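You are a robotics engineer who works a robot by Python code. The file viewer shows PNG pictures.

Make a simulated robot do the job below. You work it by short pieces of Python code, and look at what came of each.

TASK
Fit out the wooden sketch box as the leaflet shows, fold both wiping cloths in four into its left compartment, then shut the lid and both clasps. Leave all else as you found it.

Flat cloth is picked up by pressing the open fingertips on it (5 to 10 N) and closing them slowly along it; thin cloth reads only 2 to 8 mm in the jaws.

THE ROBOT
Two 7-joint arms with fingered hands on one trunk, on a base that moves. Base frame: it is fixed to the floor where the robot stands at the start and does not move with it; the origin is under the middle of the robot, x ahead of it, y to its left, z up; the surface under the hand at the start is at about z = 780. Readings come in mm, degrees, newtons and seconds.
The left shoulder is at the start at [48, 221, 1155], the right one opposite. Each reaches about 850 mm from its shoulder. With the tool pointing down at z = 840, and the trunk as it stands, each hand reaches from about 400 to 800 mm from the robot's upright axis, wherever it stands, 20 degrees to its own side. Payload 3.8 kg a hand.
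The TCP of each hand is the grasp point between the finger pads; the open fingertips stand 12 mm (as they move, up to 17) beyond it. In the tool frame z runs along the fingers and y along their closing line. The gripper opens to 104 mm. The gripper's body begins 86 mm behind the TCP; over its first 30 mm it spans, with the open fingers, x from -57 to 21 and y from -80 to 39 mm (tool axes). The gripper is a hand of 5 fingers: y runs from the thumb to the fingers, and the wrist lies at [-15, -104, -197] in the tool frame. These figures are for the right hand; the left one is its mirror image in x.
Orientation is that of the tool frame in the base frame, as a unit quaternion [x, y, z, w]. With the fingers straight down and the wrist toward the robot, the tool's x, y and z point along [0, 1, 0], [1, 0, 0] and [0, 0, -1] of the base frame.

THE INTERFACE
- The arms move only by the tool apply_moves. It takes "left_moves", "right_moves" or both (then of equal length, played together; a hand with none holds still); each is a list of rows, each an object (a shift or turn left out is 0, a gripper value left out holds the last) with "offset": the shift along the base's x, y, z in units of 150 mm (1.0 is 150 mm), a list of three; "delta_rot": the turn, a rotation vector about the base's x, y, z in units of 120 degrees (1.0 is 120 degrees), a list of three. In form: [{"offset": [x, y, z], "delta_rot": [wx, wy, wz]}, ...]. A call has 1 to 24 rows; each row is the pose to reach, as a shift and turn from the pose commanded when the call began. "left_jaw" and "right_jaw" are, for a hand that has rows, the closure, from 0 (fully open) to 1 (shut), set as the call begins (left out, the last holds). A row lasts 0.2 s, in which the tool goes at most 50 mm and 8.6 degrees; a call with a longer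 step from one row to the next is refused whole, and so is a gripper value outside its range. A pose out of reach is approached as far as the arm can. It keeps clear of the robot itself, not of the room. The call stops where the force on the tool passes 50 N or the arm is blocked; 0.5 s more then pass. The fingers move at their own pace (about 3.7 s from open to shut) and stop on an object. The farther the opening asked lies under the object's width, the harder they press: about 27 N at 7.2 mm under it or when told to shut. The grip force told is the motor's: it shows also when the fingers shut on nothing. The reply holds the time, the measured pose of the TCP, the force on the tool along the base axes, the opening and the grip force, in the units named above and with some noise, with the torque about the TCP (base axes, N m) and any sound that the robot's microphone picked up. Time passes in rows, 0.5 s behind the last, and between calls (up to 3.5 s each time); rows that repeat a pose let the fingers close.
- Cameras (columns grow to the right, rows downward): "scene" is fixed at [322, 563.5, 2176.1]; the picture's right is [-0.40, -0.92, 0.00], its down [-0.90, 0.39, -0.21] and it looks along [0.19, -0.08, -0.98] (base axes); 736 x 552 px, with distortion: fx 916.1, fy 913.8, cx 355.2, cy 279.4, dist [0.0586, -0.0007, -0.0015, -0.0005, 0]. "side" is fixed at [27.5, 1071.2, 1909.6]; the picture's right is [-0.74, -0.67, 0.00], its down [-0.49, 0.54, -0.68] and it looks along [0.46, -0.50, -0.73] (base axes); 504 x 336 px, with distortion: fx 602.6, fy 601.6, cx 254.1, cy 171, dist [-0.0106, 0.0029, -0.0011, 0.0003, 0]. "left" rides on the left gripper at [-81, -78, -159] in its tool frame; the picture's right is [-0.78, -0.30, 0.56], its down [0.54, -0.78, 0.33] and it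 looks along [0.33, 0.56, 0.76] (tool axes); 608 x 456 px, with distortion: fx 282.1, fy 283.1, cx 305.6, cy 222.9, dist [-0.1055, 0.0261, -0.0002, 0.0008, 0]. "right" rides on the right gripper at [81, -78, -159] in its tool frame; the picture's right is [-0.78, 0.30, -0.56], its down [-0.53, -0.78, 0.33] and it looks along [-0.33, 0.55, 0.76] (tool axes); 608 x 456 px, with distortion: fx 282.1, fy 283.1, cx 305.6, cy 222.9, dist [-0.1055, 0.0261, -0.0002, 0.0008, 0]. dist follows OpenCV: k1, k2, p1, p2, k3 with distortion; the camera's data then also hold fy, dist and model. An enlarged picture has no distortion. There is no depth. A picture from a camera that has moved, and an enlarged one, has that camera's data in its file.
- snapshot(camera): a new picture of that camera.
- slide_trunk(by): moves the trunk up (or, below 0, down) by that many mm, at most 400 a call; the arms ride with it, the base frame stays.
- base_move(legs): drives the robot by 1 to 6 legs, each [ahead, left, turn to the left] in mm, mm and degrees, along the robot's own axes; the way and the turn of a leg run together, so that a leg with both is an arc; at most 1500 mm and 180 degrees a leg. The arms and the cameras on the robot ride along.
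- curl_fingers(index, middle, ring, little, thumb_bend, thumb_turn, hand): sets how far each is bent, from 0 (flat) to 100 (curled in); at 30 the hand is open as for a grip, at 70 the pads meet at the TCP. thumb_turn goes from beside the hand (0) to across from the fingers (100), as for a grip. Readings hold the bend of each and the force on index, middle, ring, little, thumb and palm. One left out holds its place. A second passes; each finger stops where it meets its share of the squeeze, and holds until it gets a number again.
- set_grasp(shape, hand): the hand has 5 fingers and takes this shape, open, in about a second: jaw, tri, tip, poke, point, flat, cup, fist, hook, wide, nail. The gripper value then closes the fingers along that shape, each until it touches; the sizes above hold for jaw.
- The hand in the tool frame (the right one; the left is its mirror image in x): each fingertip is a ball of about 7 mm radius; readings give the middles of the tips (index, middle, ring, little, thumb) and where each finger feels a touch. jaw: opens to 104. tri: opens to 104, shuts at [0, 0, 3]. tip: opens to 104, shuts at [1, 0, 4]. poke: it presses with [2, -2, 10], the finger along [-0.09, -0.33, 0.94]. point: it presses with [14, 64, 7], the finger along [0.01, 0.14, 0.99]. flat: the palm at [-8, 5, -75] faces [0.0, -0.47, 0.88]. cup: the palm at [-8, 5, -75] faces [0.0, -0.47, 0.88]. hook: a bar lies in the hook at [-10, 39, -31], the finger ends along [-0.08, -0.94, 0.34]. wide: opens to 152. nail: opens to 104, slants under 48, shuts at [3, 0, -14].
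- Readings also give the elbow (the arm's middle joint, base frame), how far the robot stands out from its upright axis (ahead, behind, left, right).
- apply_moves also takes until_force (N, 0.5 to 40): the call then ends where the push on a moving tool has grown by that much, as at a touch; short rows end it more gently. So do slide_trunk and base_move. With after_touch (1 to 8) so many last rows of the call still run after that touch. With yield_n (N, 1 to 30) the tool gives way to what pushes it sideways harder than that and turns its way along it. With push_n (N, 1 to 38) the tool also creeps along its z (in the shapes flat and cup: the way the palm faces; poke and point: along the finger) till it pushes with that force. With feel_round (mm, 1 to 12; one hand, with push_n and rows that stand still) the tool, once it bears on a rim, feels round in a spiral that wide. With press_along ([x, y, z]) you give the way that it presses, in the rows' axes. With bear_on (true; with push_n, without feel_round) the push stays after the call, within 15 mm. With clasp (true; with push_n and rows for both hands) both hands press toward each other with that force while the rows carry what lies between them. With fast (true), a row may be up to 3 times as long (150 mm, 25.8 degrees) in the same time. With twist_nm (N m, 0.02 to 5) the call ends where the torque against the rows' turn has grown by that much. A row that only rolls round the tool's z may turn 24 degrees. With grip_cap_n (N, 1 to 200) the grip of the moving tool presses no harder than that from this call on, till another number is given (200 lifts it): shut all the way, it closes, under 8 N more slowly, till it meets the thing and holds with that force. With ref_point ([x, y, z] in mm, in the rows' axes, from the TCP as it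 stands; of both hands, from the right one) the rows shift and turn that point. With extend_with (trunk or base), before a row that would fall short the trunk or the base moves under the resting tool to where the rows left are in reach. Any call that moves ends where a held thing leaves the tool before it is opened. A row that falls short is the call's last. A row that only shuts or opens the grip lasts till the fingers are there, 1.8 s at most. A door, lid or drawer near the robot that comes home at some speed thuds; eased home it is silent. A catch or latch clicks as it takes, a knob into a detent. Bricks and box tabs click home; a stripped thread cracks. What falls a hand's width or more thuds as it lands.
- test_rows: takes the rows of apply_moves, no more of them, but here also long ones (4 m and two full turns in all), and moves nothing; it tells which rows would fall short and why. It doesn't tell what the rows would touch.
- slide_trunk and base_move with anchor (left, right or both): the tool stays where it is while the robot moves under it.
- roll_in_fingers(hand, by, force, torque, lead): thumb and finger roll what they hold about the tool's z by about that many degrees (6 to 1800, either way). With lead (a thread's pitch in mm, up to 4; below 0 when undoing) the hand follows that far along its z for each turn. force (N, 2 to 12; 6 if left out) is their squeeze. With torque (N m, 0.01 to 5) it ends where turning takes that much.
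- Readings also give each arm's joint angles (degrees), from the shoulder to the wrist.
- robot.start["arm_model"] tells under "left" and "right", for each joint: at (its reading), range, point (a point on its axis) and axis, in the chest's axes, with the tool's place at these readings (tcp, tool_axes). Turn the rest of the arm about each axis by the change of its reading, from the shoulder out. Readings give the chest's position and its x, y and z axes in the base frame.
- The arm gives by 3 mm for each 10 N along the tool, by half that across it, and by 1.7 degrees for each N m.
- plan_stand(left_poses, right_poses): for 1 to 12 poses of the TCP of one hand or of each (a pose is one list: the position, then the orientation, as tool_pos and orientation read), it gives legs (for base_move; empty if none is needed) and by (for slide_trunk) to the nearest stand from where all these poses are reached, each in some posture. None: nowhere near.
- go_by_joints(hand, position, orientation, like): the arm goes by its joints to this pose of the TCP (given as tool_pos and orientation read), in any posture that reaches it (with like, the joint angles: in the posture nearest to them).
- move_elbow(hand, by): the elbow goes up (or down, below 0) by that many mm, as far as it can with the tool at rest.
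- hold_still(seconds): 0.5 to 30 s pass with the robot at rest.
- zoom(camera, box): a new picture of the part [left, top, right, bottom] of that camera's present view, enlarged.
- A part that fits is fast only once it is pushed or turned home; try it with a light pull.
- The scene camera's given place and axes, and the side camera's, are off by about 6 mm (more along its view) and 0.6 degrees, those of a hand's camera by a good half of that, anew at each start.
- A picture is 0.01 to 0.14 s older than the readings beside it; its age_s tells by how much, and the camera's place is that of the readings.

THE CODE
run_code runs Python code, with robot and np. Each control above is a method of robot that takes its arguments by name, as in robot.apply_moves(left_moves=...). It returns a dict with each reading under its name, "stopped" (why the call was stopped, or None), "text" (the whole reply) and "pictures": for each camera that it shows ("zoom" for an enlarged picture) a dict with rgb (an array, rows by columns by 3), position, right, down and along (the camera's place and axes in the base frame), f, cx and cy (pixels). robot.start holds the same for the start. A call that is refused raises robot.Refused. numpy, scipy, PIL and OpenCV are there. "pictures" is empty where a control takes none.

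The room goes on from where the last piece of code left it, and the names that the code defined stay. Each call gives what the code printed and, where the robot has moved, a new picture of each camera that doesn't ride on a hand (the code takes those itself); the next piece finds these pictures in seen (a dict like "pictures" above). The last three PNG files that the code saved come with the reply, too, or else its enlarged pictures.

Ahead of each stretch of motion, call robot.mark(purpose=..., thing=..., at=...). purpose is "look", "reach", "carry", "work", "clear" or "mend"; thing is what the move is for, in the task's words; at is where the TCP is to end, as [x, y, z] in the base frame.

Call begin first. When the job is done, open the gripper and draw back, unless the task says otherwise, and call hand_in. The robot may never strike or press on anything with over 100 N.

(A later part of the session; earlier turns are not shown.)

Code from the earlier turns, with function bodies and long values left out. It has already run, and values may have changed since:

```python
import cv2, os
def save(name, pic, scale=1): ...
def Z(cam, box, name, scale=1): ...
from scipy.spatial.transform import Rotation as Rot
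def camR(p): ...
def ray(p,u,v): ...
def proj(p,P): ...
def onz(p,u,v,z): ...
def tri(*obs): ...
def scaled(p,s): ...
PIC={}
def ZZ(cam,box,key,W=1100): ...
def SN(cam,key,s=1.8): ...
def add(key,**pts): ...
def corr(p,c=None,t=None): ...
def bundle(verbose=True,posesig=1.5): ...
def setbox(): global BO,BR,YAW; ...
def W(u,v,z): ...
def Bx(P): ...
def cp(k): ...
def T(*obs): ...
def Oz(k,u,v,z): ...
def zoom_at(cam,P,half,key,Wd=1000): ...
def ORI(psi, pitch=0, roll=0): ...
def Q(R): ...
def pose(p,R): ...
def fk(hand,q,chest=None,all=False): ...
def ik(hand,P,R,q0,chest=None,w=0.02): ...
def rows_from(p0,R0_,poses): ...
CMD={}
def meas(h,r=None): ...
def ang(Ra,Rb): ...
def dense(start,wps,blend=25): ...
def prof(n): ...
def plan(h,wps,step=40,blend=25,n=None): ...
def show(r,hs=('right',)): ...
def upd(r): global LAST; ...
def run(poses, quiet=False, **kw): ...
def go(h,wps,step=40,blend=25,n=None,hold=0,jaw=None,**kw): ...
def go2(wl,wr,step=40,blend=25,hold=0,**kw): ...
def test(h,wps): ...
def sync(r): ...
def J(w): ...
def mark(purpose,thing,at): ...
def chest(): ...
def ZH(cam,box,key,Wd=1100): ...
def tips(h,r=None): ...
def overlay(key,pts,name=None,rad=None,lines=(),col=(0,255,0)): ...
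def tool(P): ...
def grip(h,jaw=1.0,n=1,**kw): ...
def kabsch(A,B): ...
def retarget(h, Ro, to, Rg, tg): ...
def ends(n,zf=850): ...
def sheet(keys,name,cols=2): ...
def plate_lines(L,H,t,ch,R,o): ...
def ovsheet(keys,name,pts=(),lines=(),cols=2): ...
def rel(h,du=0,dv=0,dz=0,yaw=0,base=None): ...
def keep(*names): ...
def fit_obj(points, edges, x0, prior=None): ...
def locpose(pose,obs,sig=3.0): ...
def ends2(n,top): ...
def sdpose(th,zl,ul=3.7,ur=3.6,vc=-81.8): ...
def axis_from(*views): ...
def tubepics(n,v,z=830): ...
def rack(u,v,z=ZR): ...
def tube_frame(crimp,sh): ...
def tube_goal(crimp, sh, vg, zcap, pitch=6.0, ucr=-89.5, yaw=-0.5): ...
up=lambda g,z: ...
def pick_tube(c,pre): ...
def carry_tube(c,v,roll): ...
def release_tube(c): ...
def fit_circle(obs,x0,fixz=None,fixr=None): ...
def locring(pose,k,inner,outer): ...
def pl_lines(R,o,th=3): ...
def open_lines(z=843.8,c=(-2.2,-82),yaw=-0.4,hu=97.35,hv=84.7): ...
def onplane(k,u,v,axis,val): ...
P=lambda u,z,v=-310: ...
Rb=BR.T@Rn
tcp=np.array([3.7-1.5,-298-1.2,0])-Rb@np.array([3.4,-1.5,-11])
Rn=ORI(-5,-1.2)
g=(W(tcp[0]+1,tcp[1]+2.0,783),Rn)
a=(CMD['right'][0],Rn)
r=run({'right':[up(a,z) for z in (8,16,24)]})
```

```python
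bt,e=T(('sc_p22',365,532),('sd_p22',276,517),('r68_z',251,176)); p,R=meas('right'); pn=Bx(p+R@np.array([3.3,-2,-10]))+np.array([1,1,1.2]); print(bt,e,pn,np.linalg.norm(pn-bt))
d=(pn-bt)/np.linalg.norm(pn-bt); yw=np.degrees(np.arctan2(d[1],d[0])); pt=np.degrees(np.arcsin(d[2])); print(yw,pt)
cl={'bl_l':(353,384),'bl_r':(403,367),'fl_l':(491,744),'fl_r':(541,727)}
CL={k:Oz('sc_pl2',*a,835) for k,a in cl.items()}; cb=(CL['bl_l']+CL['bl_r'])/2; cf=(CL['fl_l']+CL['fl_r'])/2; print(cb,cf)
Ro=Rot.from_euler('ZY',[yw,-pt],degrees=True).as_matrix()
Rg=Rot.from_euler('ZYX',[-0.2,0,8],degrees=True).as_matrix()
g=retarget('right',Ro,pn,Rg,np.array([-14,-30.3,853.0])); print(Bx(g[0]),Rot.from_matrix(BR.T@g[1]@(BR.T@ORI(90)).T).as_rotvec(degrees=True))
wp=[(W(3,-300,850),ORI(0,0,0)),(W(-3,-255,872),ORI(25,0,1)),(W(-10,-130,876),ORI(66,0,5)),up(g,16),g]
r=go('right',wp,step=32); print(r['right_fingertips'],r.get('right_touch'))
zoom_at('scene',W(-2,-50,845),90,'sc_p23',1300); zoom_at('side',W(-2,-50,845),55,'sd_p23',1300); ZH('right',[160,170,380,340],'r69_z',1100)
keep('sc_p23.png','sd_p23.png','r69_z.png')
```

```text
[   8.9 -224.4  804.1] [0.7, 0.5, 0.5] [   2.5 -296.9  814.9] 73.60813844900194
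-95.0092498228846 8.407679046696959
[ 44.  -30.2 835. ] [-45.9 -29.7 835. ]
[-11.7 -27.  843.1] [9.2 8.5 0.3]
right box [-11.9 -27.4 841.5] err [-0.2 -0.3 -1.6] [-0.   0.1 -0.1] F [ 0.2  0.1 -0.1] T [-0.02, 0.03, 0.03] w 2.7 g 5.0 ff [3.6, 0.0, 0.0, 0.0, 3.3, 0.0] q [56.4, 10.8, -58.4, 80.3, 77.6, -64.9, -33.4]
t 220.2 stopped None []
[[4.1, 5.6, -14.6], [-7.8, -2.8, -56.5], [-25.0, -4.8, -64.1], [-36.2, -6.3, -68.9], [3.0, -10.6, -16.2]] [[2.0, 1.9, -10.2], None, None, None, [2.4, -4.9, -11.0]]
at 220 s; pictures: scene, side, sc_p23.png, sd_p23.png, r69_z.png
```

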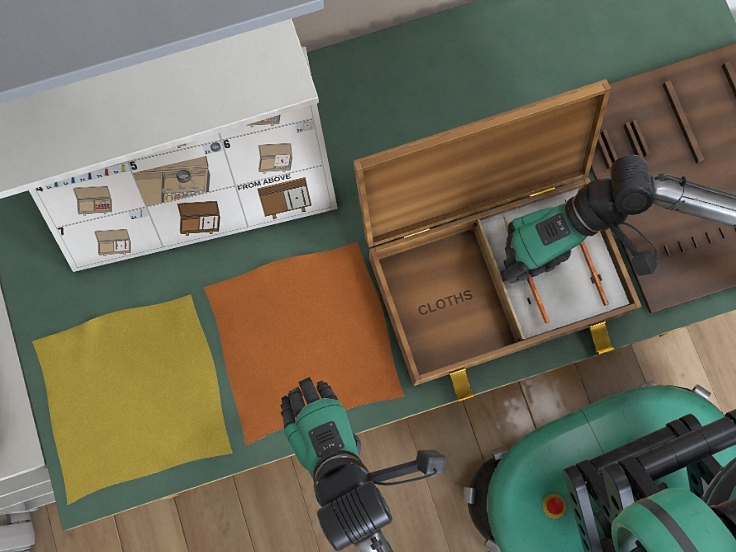

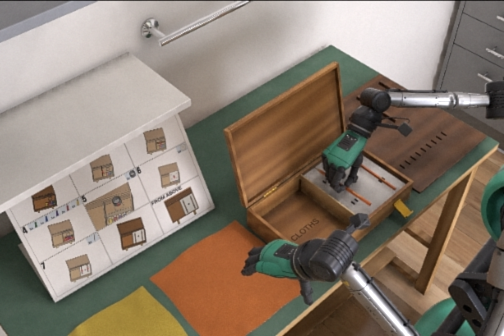

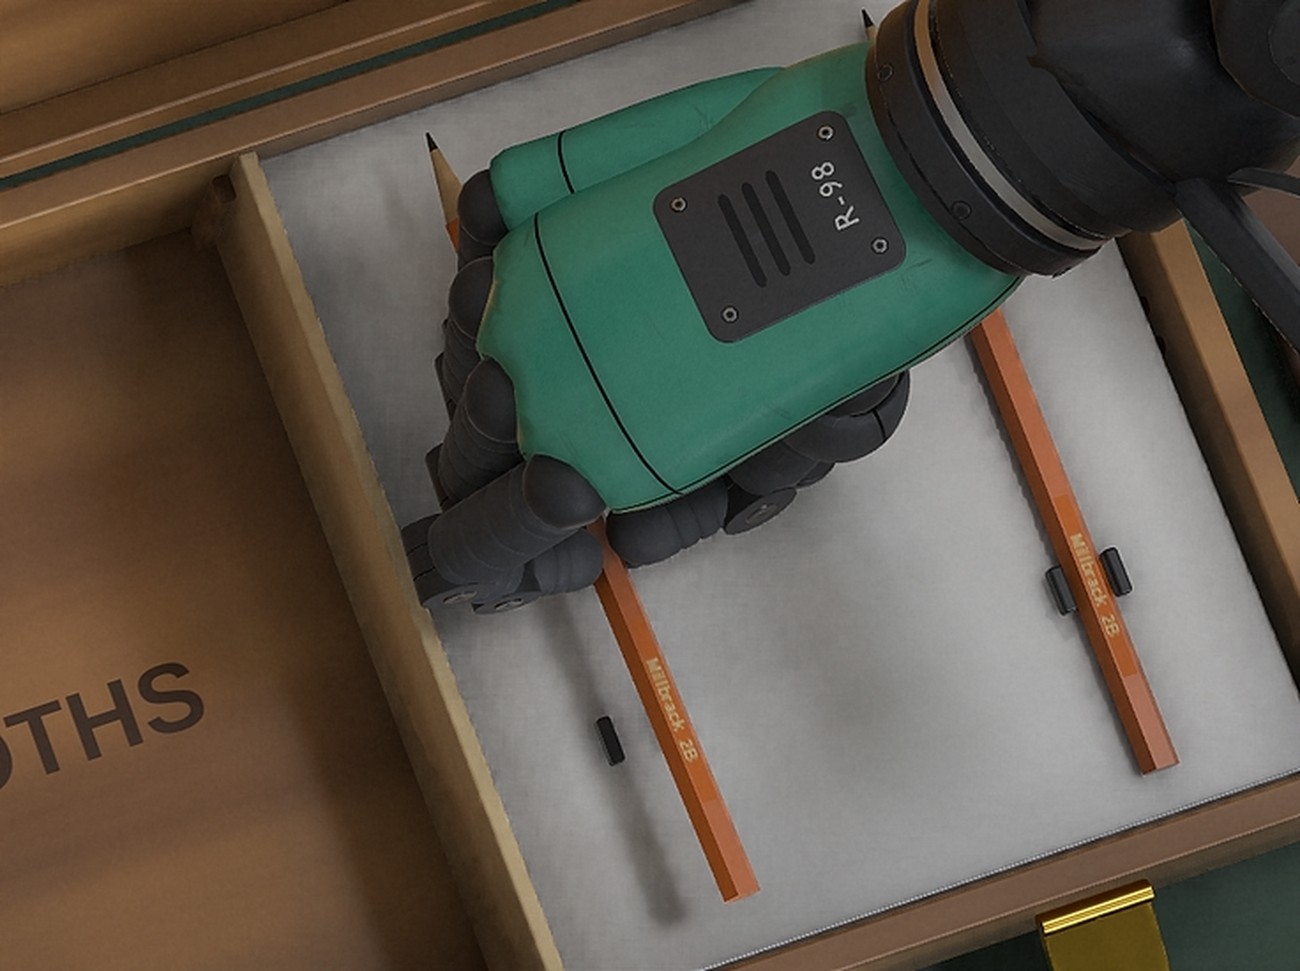

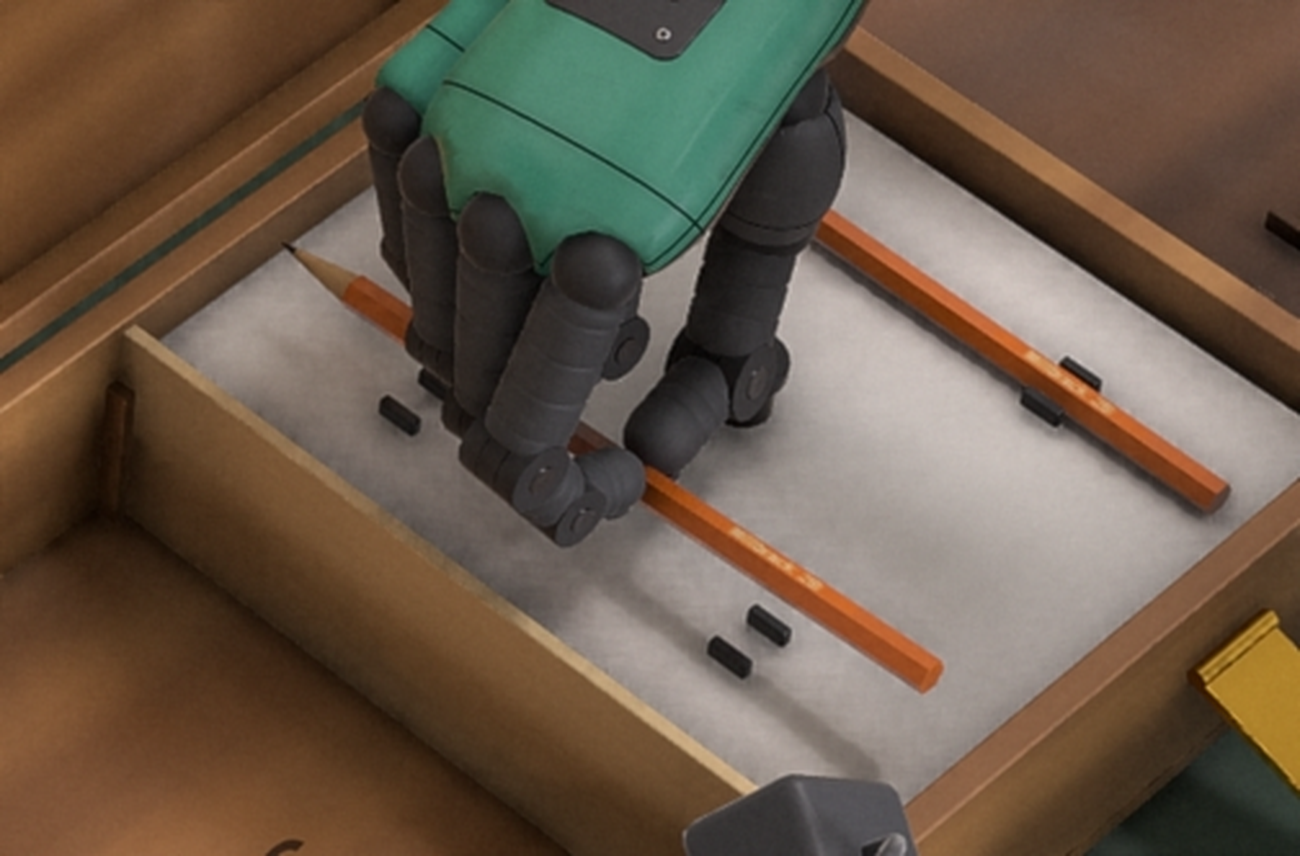

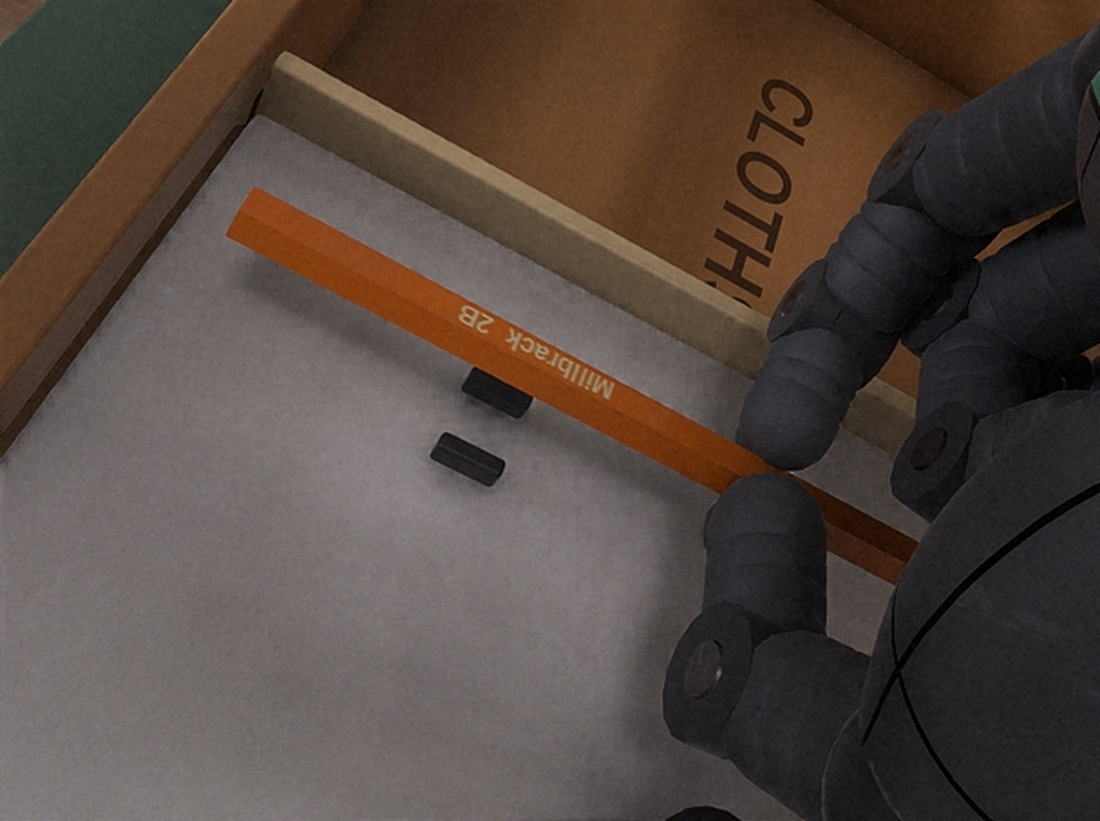

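```python
tp,e1=T(('sc_p23',428,131),('sd_p23',283,242)); bt,e2=T(('sc_p23',742,895),('sd_p23',932,677)); print(tp,e1,bt,e2,T(('sc_p23',742,895),('sd_p23',932,677),('r69_z',240,211)),np.linalg.norm(tp-bt))
d=(tp-bt)/np.linalg.norm(tp-bt); yw=np.degrees(np.arctan2(d[1],d[0])); pt=np.degrees(np.arcsin(d[2])); print('yaw',yw,'pitch up',pt,'at pinch',bt+d*74)
print('thumb IP disk',T(('sc_p23',760,510),('sd_p23',759,380),('r69_z',704,667)))
print('index DIP disk',T(('sc_p23',507,605),('sd_p23',582,520)))
print('clip ref',T(('sc_p23',610,740),('sd_p23',730,654)),Oz('sc_p23',610,740,835),CL['fl_l'])
```

```text
[ 84.8 -31.2 850.1] [0.2, 0.2] [-87.2 -32.9 855.4] [0.3, 0.3] (array([-87.4, -32.8, 855.8]), [0.4, 0.1, 0.3]) 172.09636086284314
yaw 0.5737279270693444 pitch up -1.7584046448878088 at pinch [-13.2 -32.2 853.1]
thumb IP disk (array([-15.3, -64.1, 861.7]), [0.8, 0.5, 0.4])
index DIP disk (array([-17. ,  -7.4, 864.4]), [0.2, 0.2])
clip ref (array([-46.1, -24.2, 834.2]), [0.1, 0.1]) [-46.1 -23.9 835. ] [-45.9 -23.5 835. ]
at 220 s; pictures: none, as the robot has not moved
```

```python
Ro=Rot.from_euler('ZY',[yw,-pt],degrees=True).as_matrix(); to=bt+d*74
Rg=Rot.from_euler('ZYX',[-0.3,0,0],degrees=True).as_matrix()
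g=retarget('right',Ro,to,Rg,np.array([-17.7,-30.1,841.0])); print(Bx(g[0]))
r=go('right',[up(g,4),g],step=6,blend=2)
zoom_at('scene',W(-2,-50,840),90,'sc_p24',1300); zoom_at('side',W(-2,-50,840),55,'sd_p24',1300); ZH('right',[160,170,380,340],'r70_z',1100)
keep('sc_p24.png','sd_p24.png','r70_z.png')
```

```text
[-15.8 -25.  831. ]
right box [-16.3 -25.7 829.4] err [-0.5 -0.7 -1.6] [ 0.   0.2 -0.2] F [ 0.2  0.2 -0.2] T [-0.01, 0.02, 0.02] w 2.7 g 4.9 ff [3.6, 0.0, 0.0, 0.0, 3.4, 0.0] q [54.8, 11.5, -59.4, 82.2, 74.8, -62.5, -32.3]
t 221.5 stopped None []
at 221 s; pictures: scene, side, sc_p24.png, sd_p24.png, r70_z.png
```

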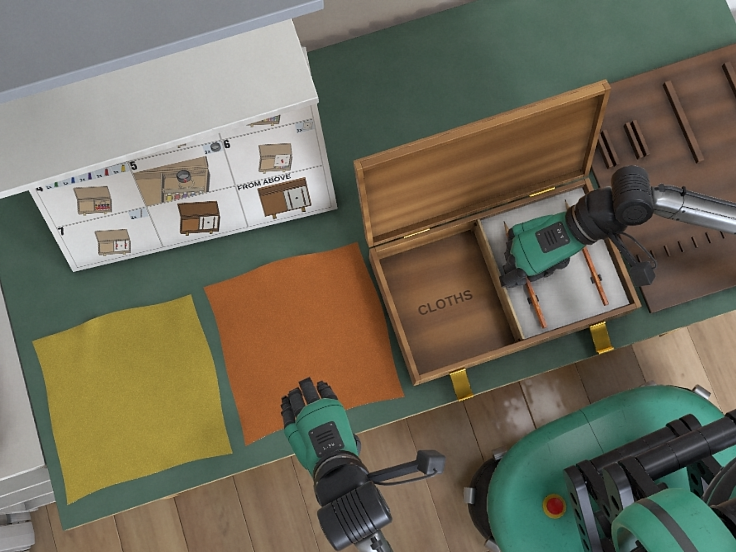

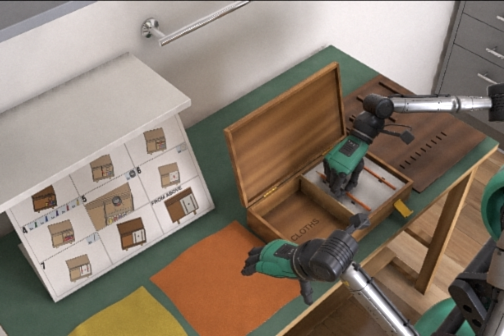

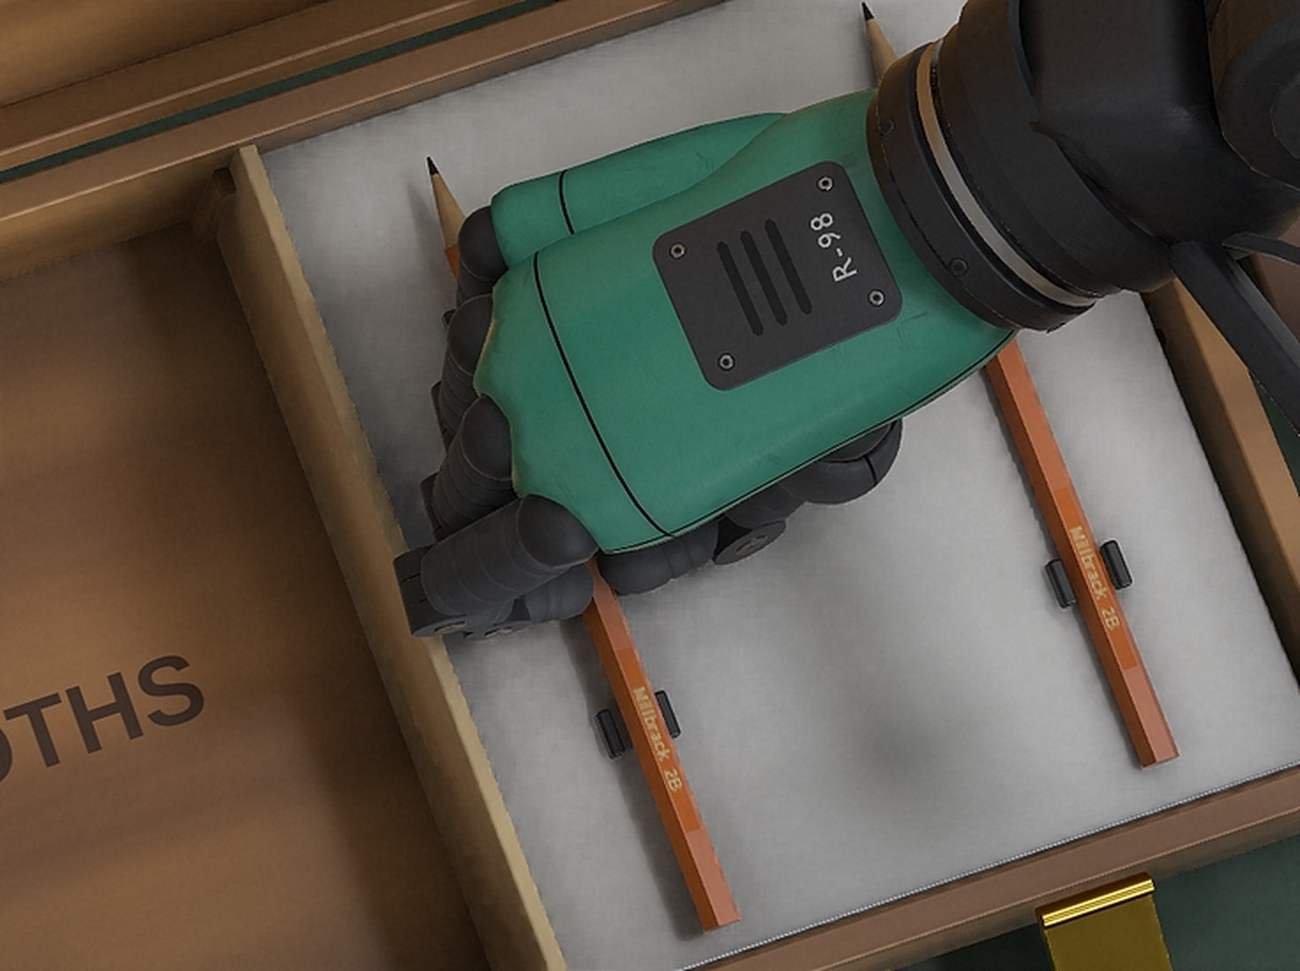

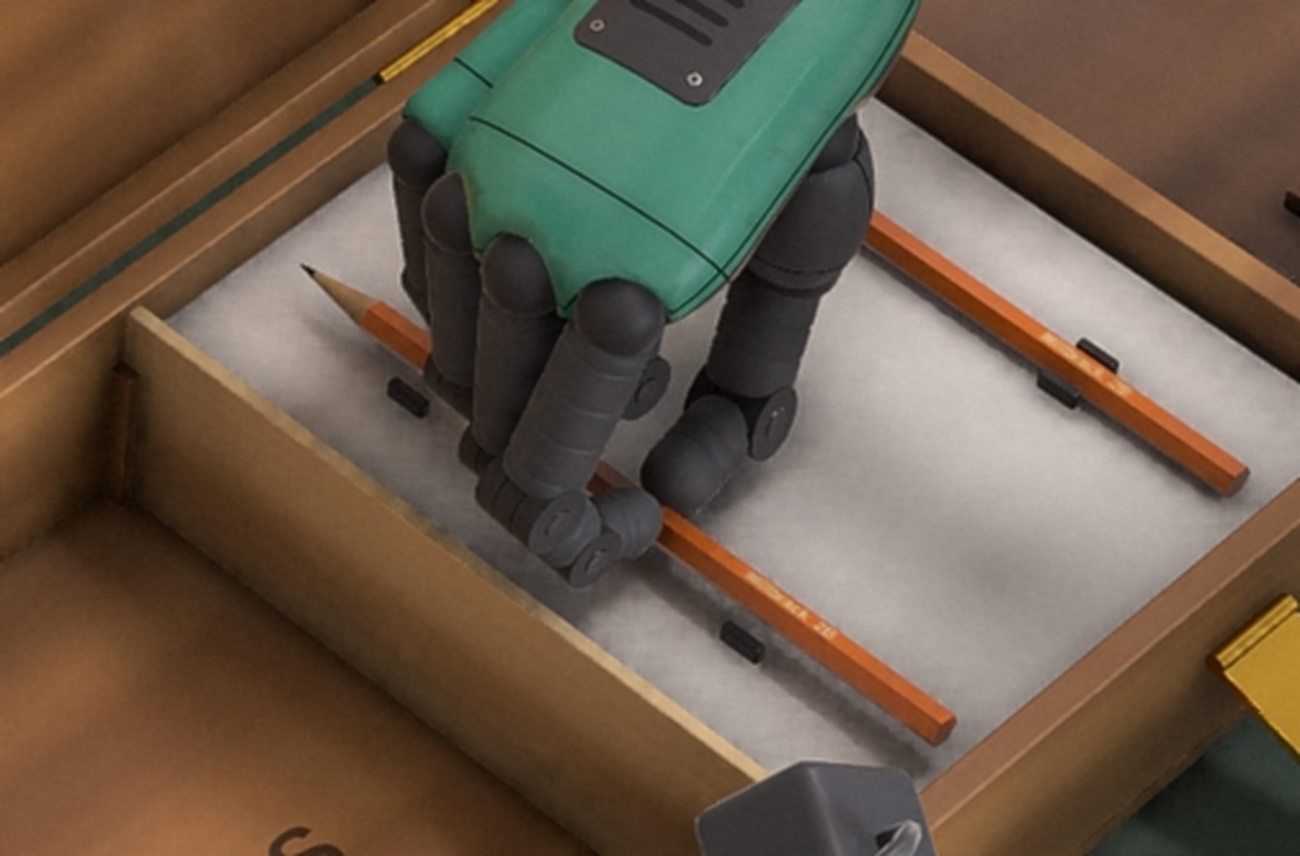

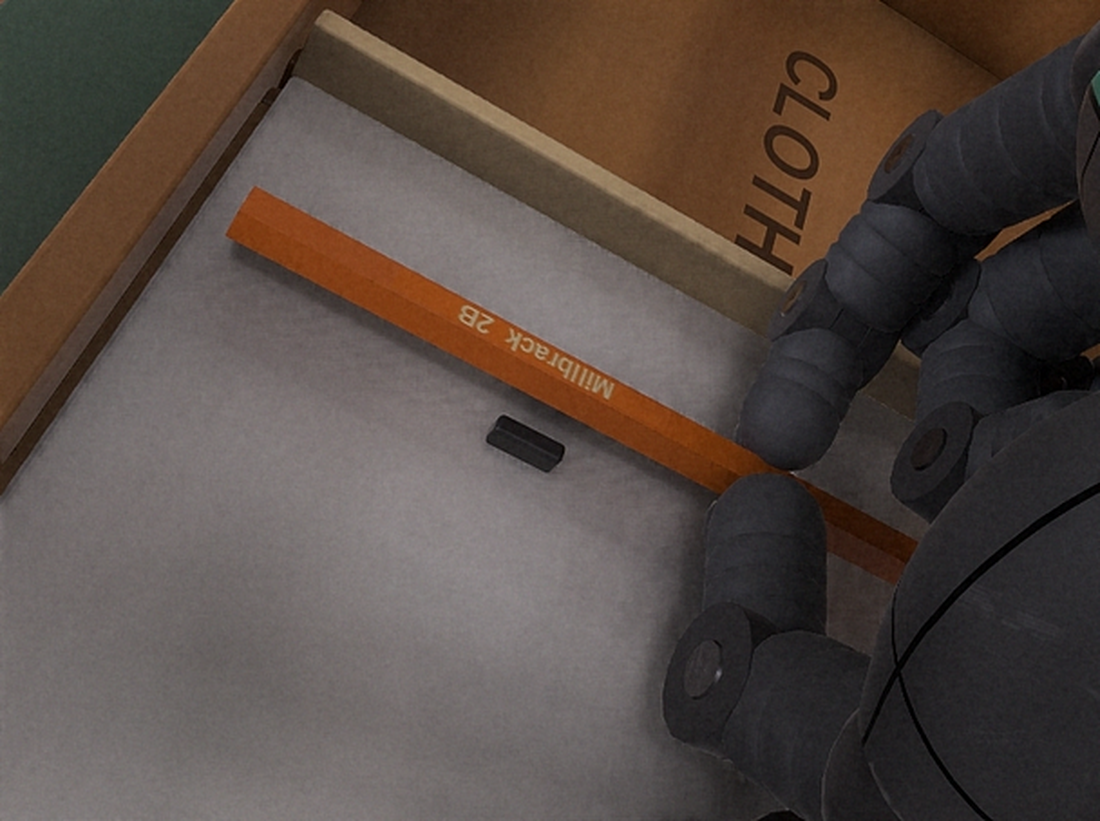

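```python
tp,e1=T(('sc_p24',429,156),('sd_p24',301,264)); bt,e2=T(('sc_p24',722,926),('sd_p24',944,730)); print(tp,e1,bt,e2)
d=(tp-bt)/np.linalg.norm(tp-bt)
vf=(bt+d*(-46-bt[0]))[1]; vb=(bt+d*(44-bt[0]))[1]; ref=Oz('sc_p24',610,732,835)[1]-CL['fl_l'][1]; print(vf,vb,'targets',cf[1]+ref,cb[1]+ref)
ef,eb=cf[1]+ref-vf,cb[1]+ref-vb; dy=np.degrees((eb-ef)/90); dv=ef+(eb-ef)*28/90; print(dv,dy)
assert abs(dv)<1.5 and abs(dy)<1
a=rel('right',0,dv,0,dy)
r=run({'right':[up(a,-z) for z in (1.2,2.8,4.2,5.4,6.6)]},until_force=1.5); print(r['right_fingertips'],r.get('right_touch'))
zoom_at('scene',W(-2,-50,840),90,'sc_p25',1300); zoom_at('side',W(-2,-50,840),55,'sd_p25',1300)
keep('sc_p25.png','sd_p25.png')
```

```text
[ 80.4 -31.1 840.8] [0.1, 0.1] [-91.9 -29.6 841.5] [0.1, 0.1]
-29.98297796162925 -30.79050960046234 targets -30.11975245394312 -30.603750497010793
-0.03611959585351983 0.20596788408944589
right box [-15.4 -25.4 823.8] err [0. 0. 0.] [0. 0. 0.] F [ 0.  -0.3  0.7] T [-0.01, 0.02, 0.01] w 2.7 g 4.7 ff [3.5, 0.1, 0.0, 0.0, 4.7, 0.0] q [54.5, 11.3, -59.6, 81.4, 74.7, -62.1, -33.0]
t 223.1 stopped stopped in row 5 (right hand): the force on the tool changed by as much as was asked; the commanded pose now lies on the row's line, as far along as the tool got []
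[[4.1, 5.6, -14.6], [-7.8, -2.8, -56.5], [-25.0, -4.8, -64.1], [-36.2, -6.3, -68.9], [3.0, -10.6, -16.2]] [[2.5, 0.3, -9.9], None, None, None, [1.8, -6.9, -11.5]]
at 223 s; pictures: scene, side, sc_p25.png, sd_p25.png
```

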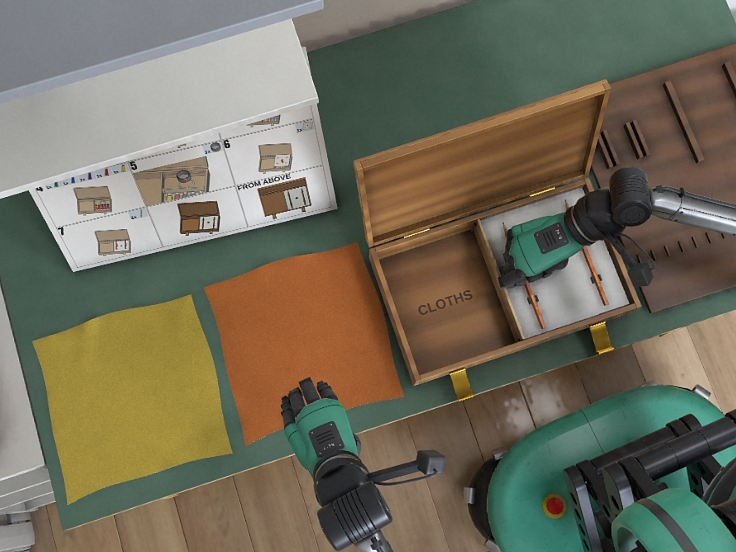

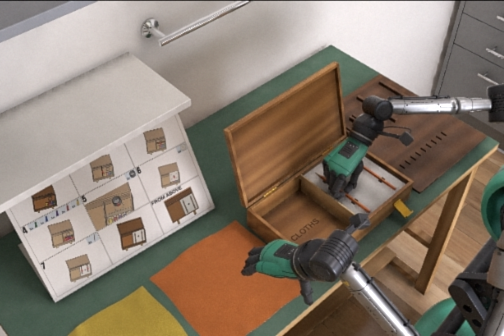

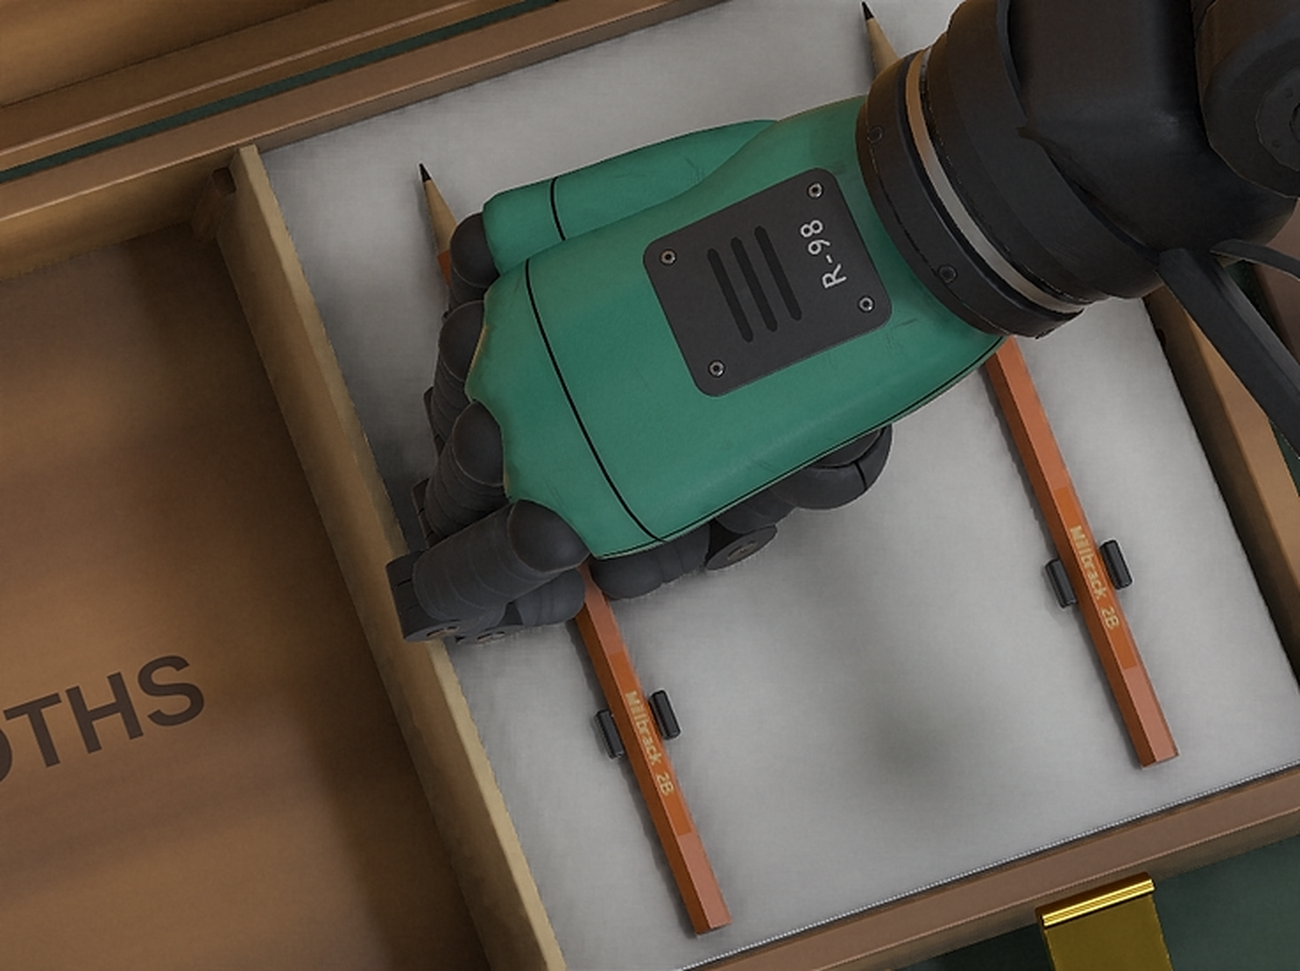

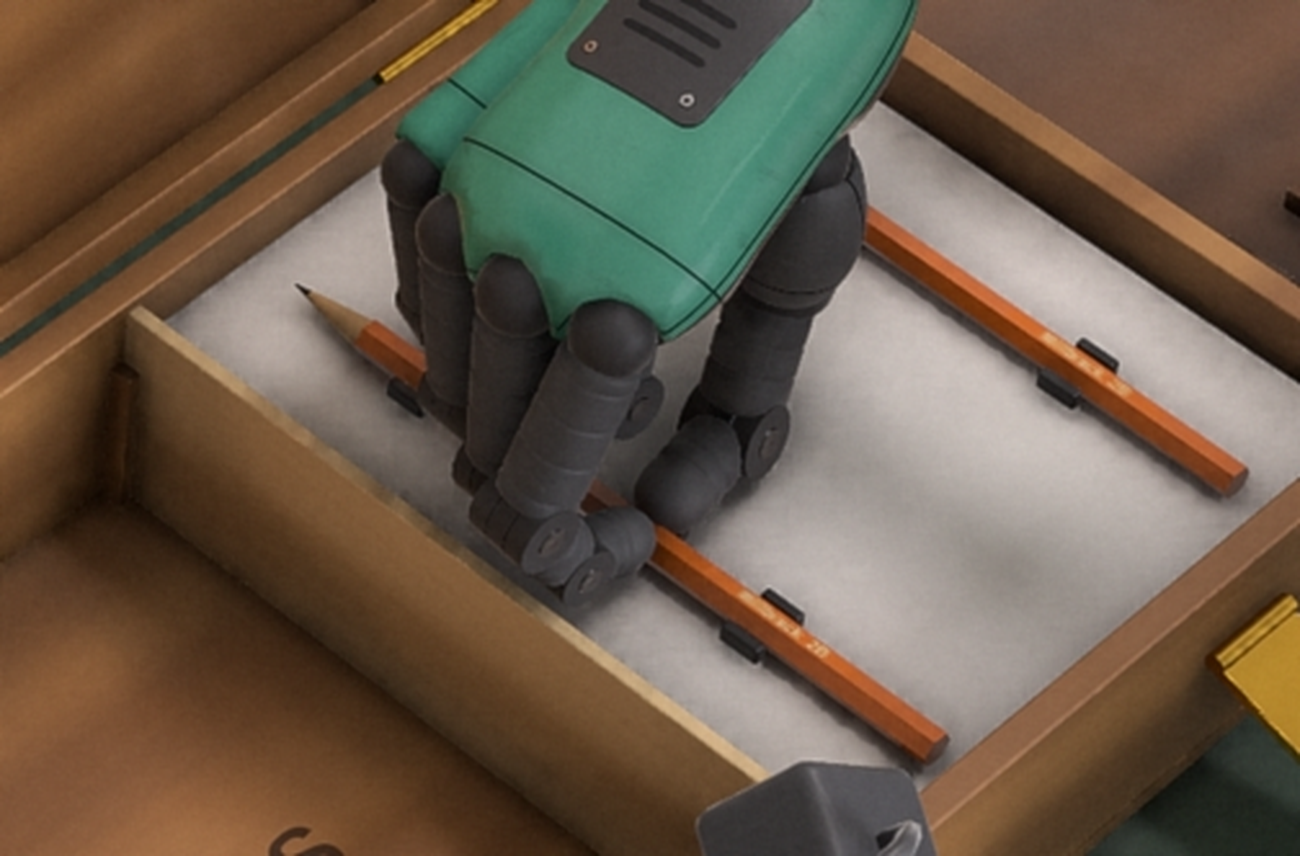

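```python
mark('clear','pencil',W(-60,-40,930))
a=CMD['right']
r=run({'right':[up(a,z) for z in (0,0.5,2,5,12,25,45)]+[(W(-28,-28,895),ORI(84,4,6)),(W(-48,-30,918),ORI(77,2,3)),(W(-70,-32,935),ORI(70,0,0))]},right_jaw=J(12.5))
zoom_at('scene',W(0,445,785),190,'sc_c0',1400); zoom_at('scene',W(-2,-82,835),100,'sc_pl3',1000); zoom_at('side',W(0,380,785),130,'sd_c0',1300)
keep('sc_c0.png','sc_pl3.png','sd_c0.png')
```

```text
right box [-70.9 -31.9 935.6] err [-0.9  0.1  0.6] [ 0.4 -0.4  0.1] F [ 0.3  0.  -0.2] T [0.01, 0.05, 0.02] w 13.3 g 0.0 ff [0.0, 0.0, 0.1, 0.0, 0.2, 0.0] q [63.3, 13.1, -63.1, 109.2, 51.4, -79.0, 14.7]
t 226.2 stopped None []
at 226 s; pictures: scene, side, sc_c0.png, sc_pl3.png, sd_c0.png
```

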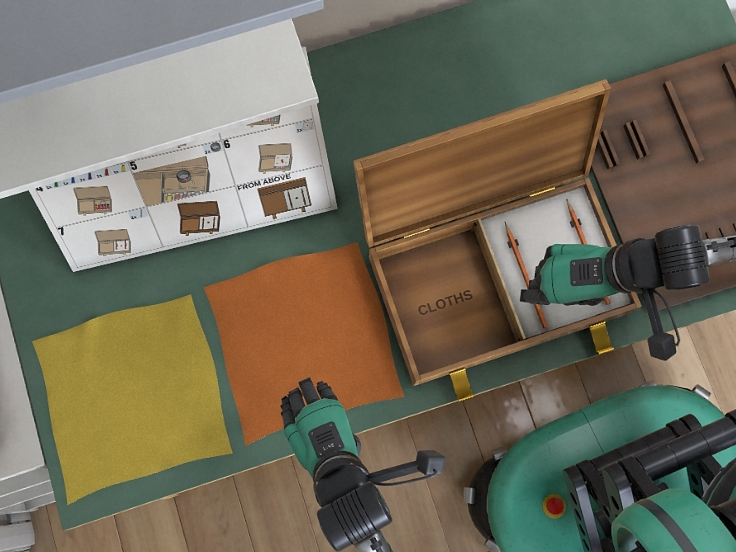

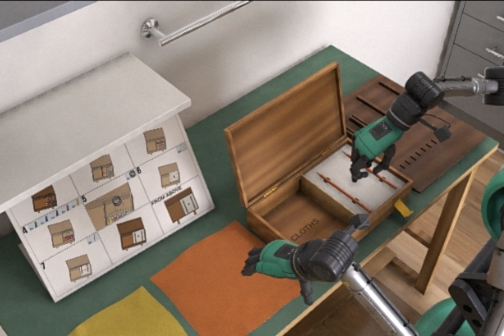

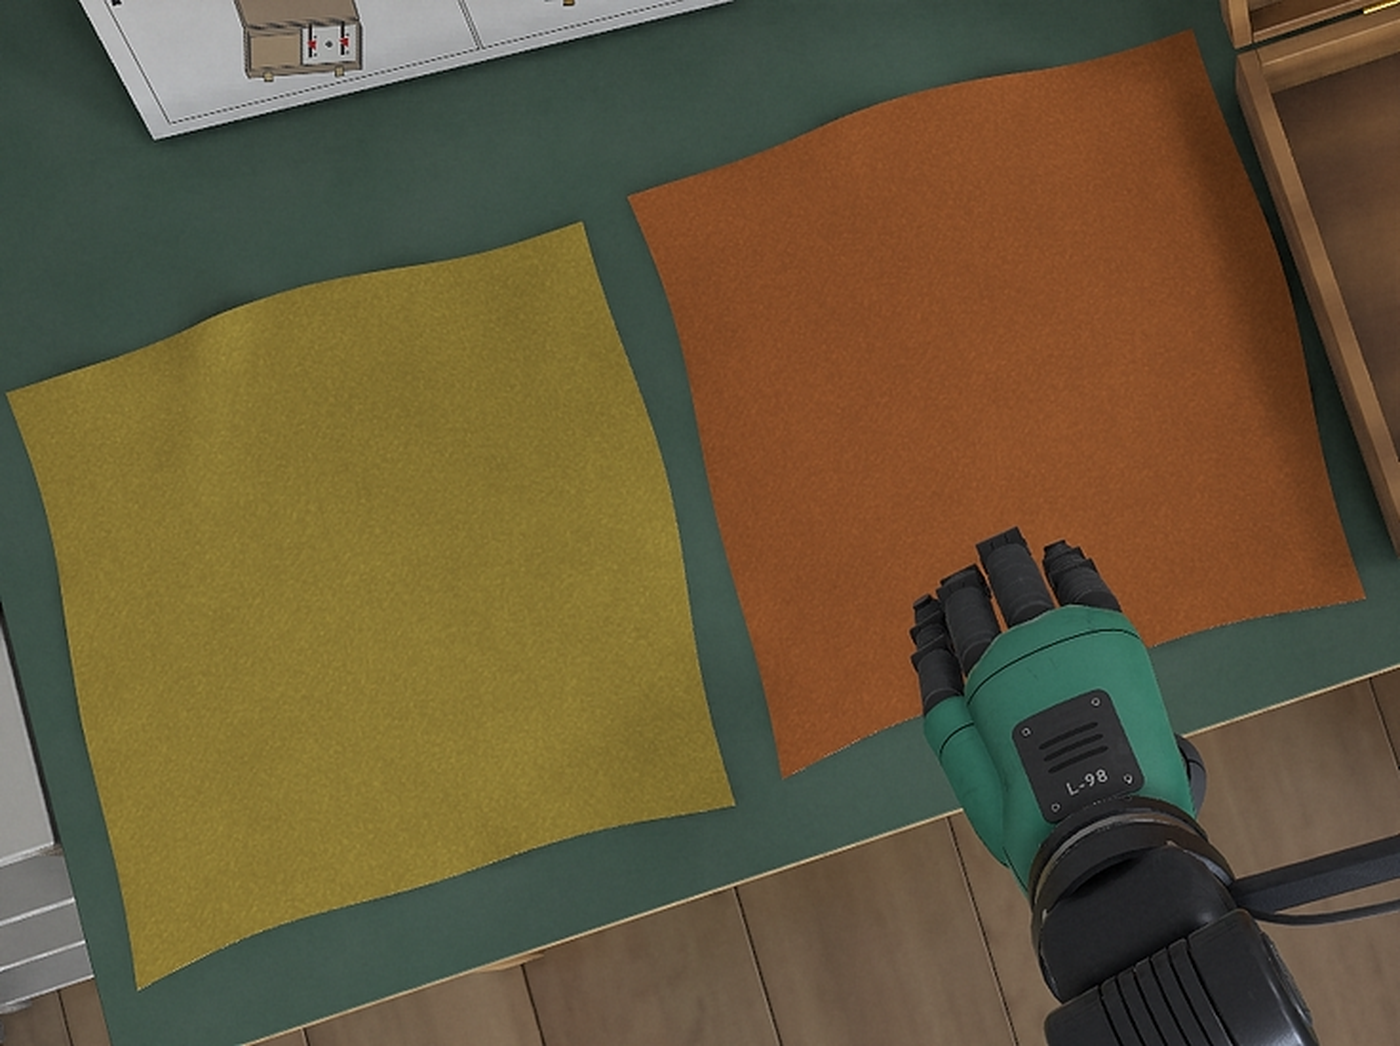

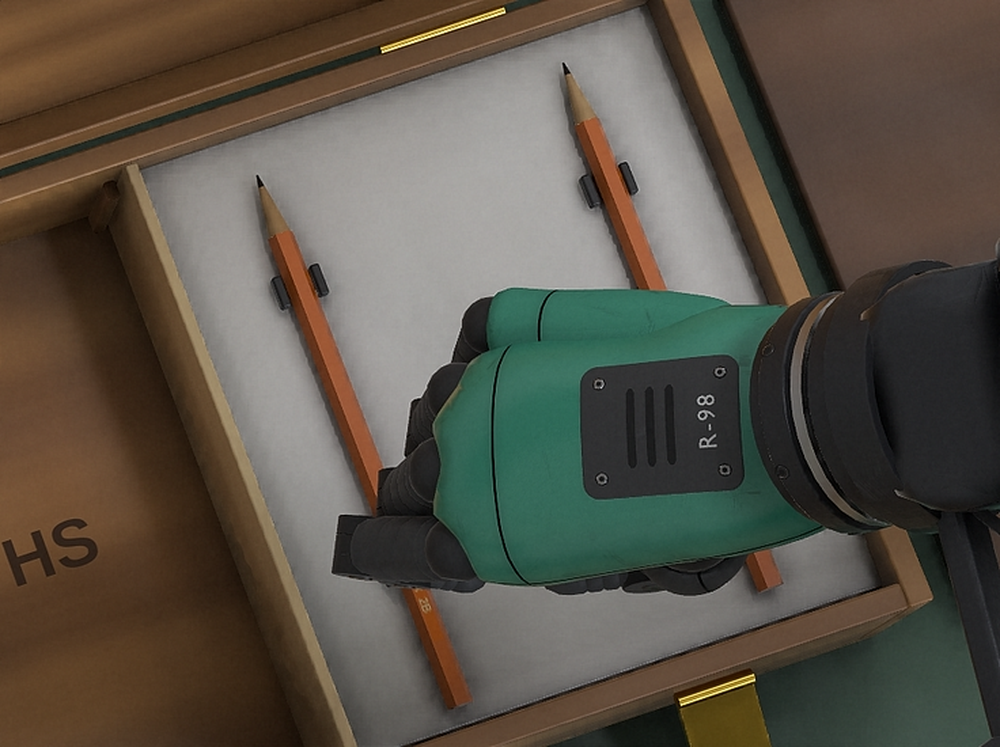

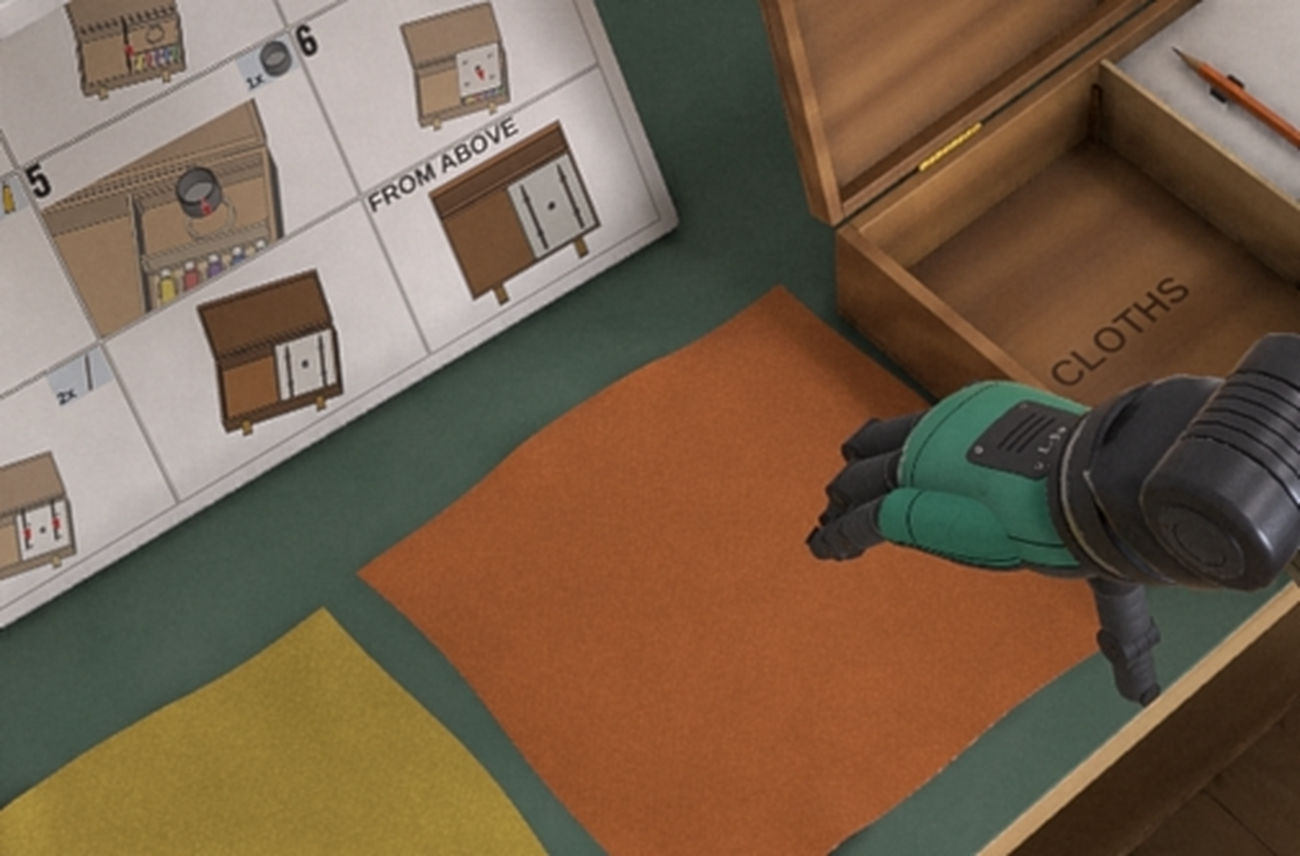

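```python
def topview(key,u0,u1,v0,v1,z=784,s=2.2,name='top.png',grid=50,pts=()):
    q=cp(key); U,V=np.meshgrid(np.arange(u1,u0,-1/s),np.arange(v1,v0,-1/s),indexing='ij')
    Pw=(BR@np.stack([U.ravel(),V.ravel(),0*U.ravel()])).T+W(0,0,z)
    uv=proj(q,Pw).reshape(*U.shape,2).astype(np.float32)
    im=cv2.remap(np.ascontiguousarray(PIC[key]['rgb']),uv[...,0],uv[...,1],cv2.INTER_CUBIC)
    g=(im/255.)**0.8; im=(g*255).astype(np.uint8); o=im.copy()
    for u in np.arange(np.ceil(u0/grid)*grid,u1,grid):
        y=int((u1-u)*s); cv2.line(o,(0,y),(im.shape[1],y),(255,255,255),1)
    for v in np.arange(np.ceil(v0/grid)*grid,v1,grid):
        x=int((v1-v)*s); cv2.line(o,(x,0),(x,im.shape[0]),(255,255,255),1)
    im=cv2.addWeighted(im,0.8,o,0.2,0)
    for u in np.arange(np.ceil(u0/grid)*grid,u1,grid): cv2.putText(im,str(int(u)),(2,int((u1-u)*s)-2),0,0.45,(255,255,255),1,cv2.LINE_AA)
    for v in np.arange(np.ceil(v0/grid)*grid,v1,grid): cv2.putText(im,str(int(v)),(int((v1-v)*s)+2,12),0,0.45,(255,255,255),1,cv2.LINE_AA)
    for p in pts: cv2.drawMarker(im,(int((v1-p[1])*s),int((u1-p[0])*s)),(0,255,255),cv2.MARKER_CROSS,12,1)
    save(name,im); return im
topview('sc_c0',-170,210,150,770)
for n,uv in dict(oBR=(1193,31),oBL=(627,197),oFL=(783,780),oFR=(1365,598),yBR=(582,221),yBL=(6,393),yFL=(138,992),yFR=(735,806),leafL=(155,140),leafM=(730,2),edgeL=(245,1045),edgeR=(1399,665),tblL=(112,1044),tblL2=(2,612)).items(): print(n,Oz('sc_c0',*uv,783.5))
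SN('left','l71_full'); SN('right','r71_full')
print(Bx(np.array([39.4,95.9,0])), [Oz('r47_full',*uv,0) for uv in [(200,20),(330,100),(430,5)]])
keep('top.png','l71_full.png','r71_full.png')
```

```text
oBR [134.1 183.7 783.5]
oBL [143.1 433.  783.5]
oFL [-109.5  443.   783.5]
oFR [-116.4  194.5  783.5]
yBR [139.3 454.  783.5]
yBL [147.1 702.7 783.5]
yFL [-105.8  713.6  783.5]
yFR [-113.1  464.5  783.5]
leafL [231.6 615.4 783.5]
leafM [210.3 366.7 783.5]
edgeL [-139.6  678.3  783.5]
edgeR [-146.7  190.4  783.5]
tblL [-122.   728.8  783.5]
tblL2 [ 59.4 727.2 783.5]
[-455.2 -202.     0. ] [array([-894. ,  993.2,    0. ]), array([-545.7, 1023.7,   -0. ]), array([-583. , 1747.1,    0. ])]
at 226 s; pictures: top.png, l71_full.png, r71_full.png
```

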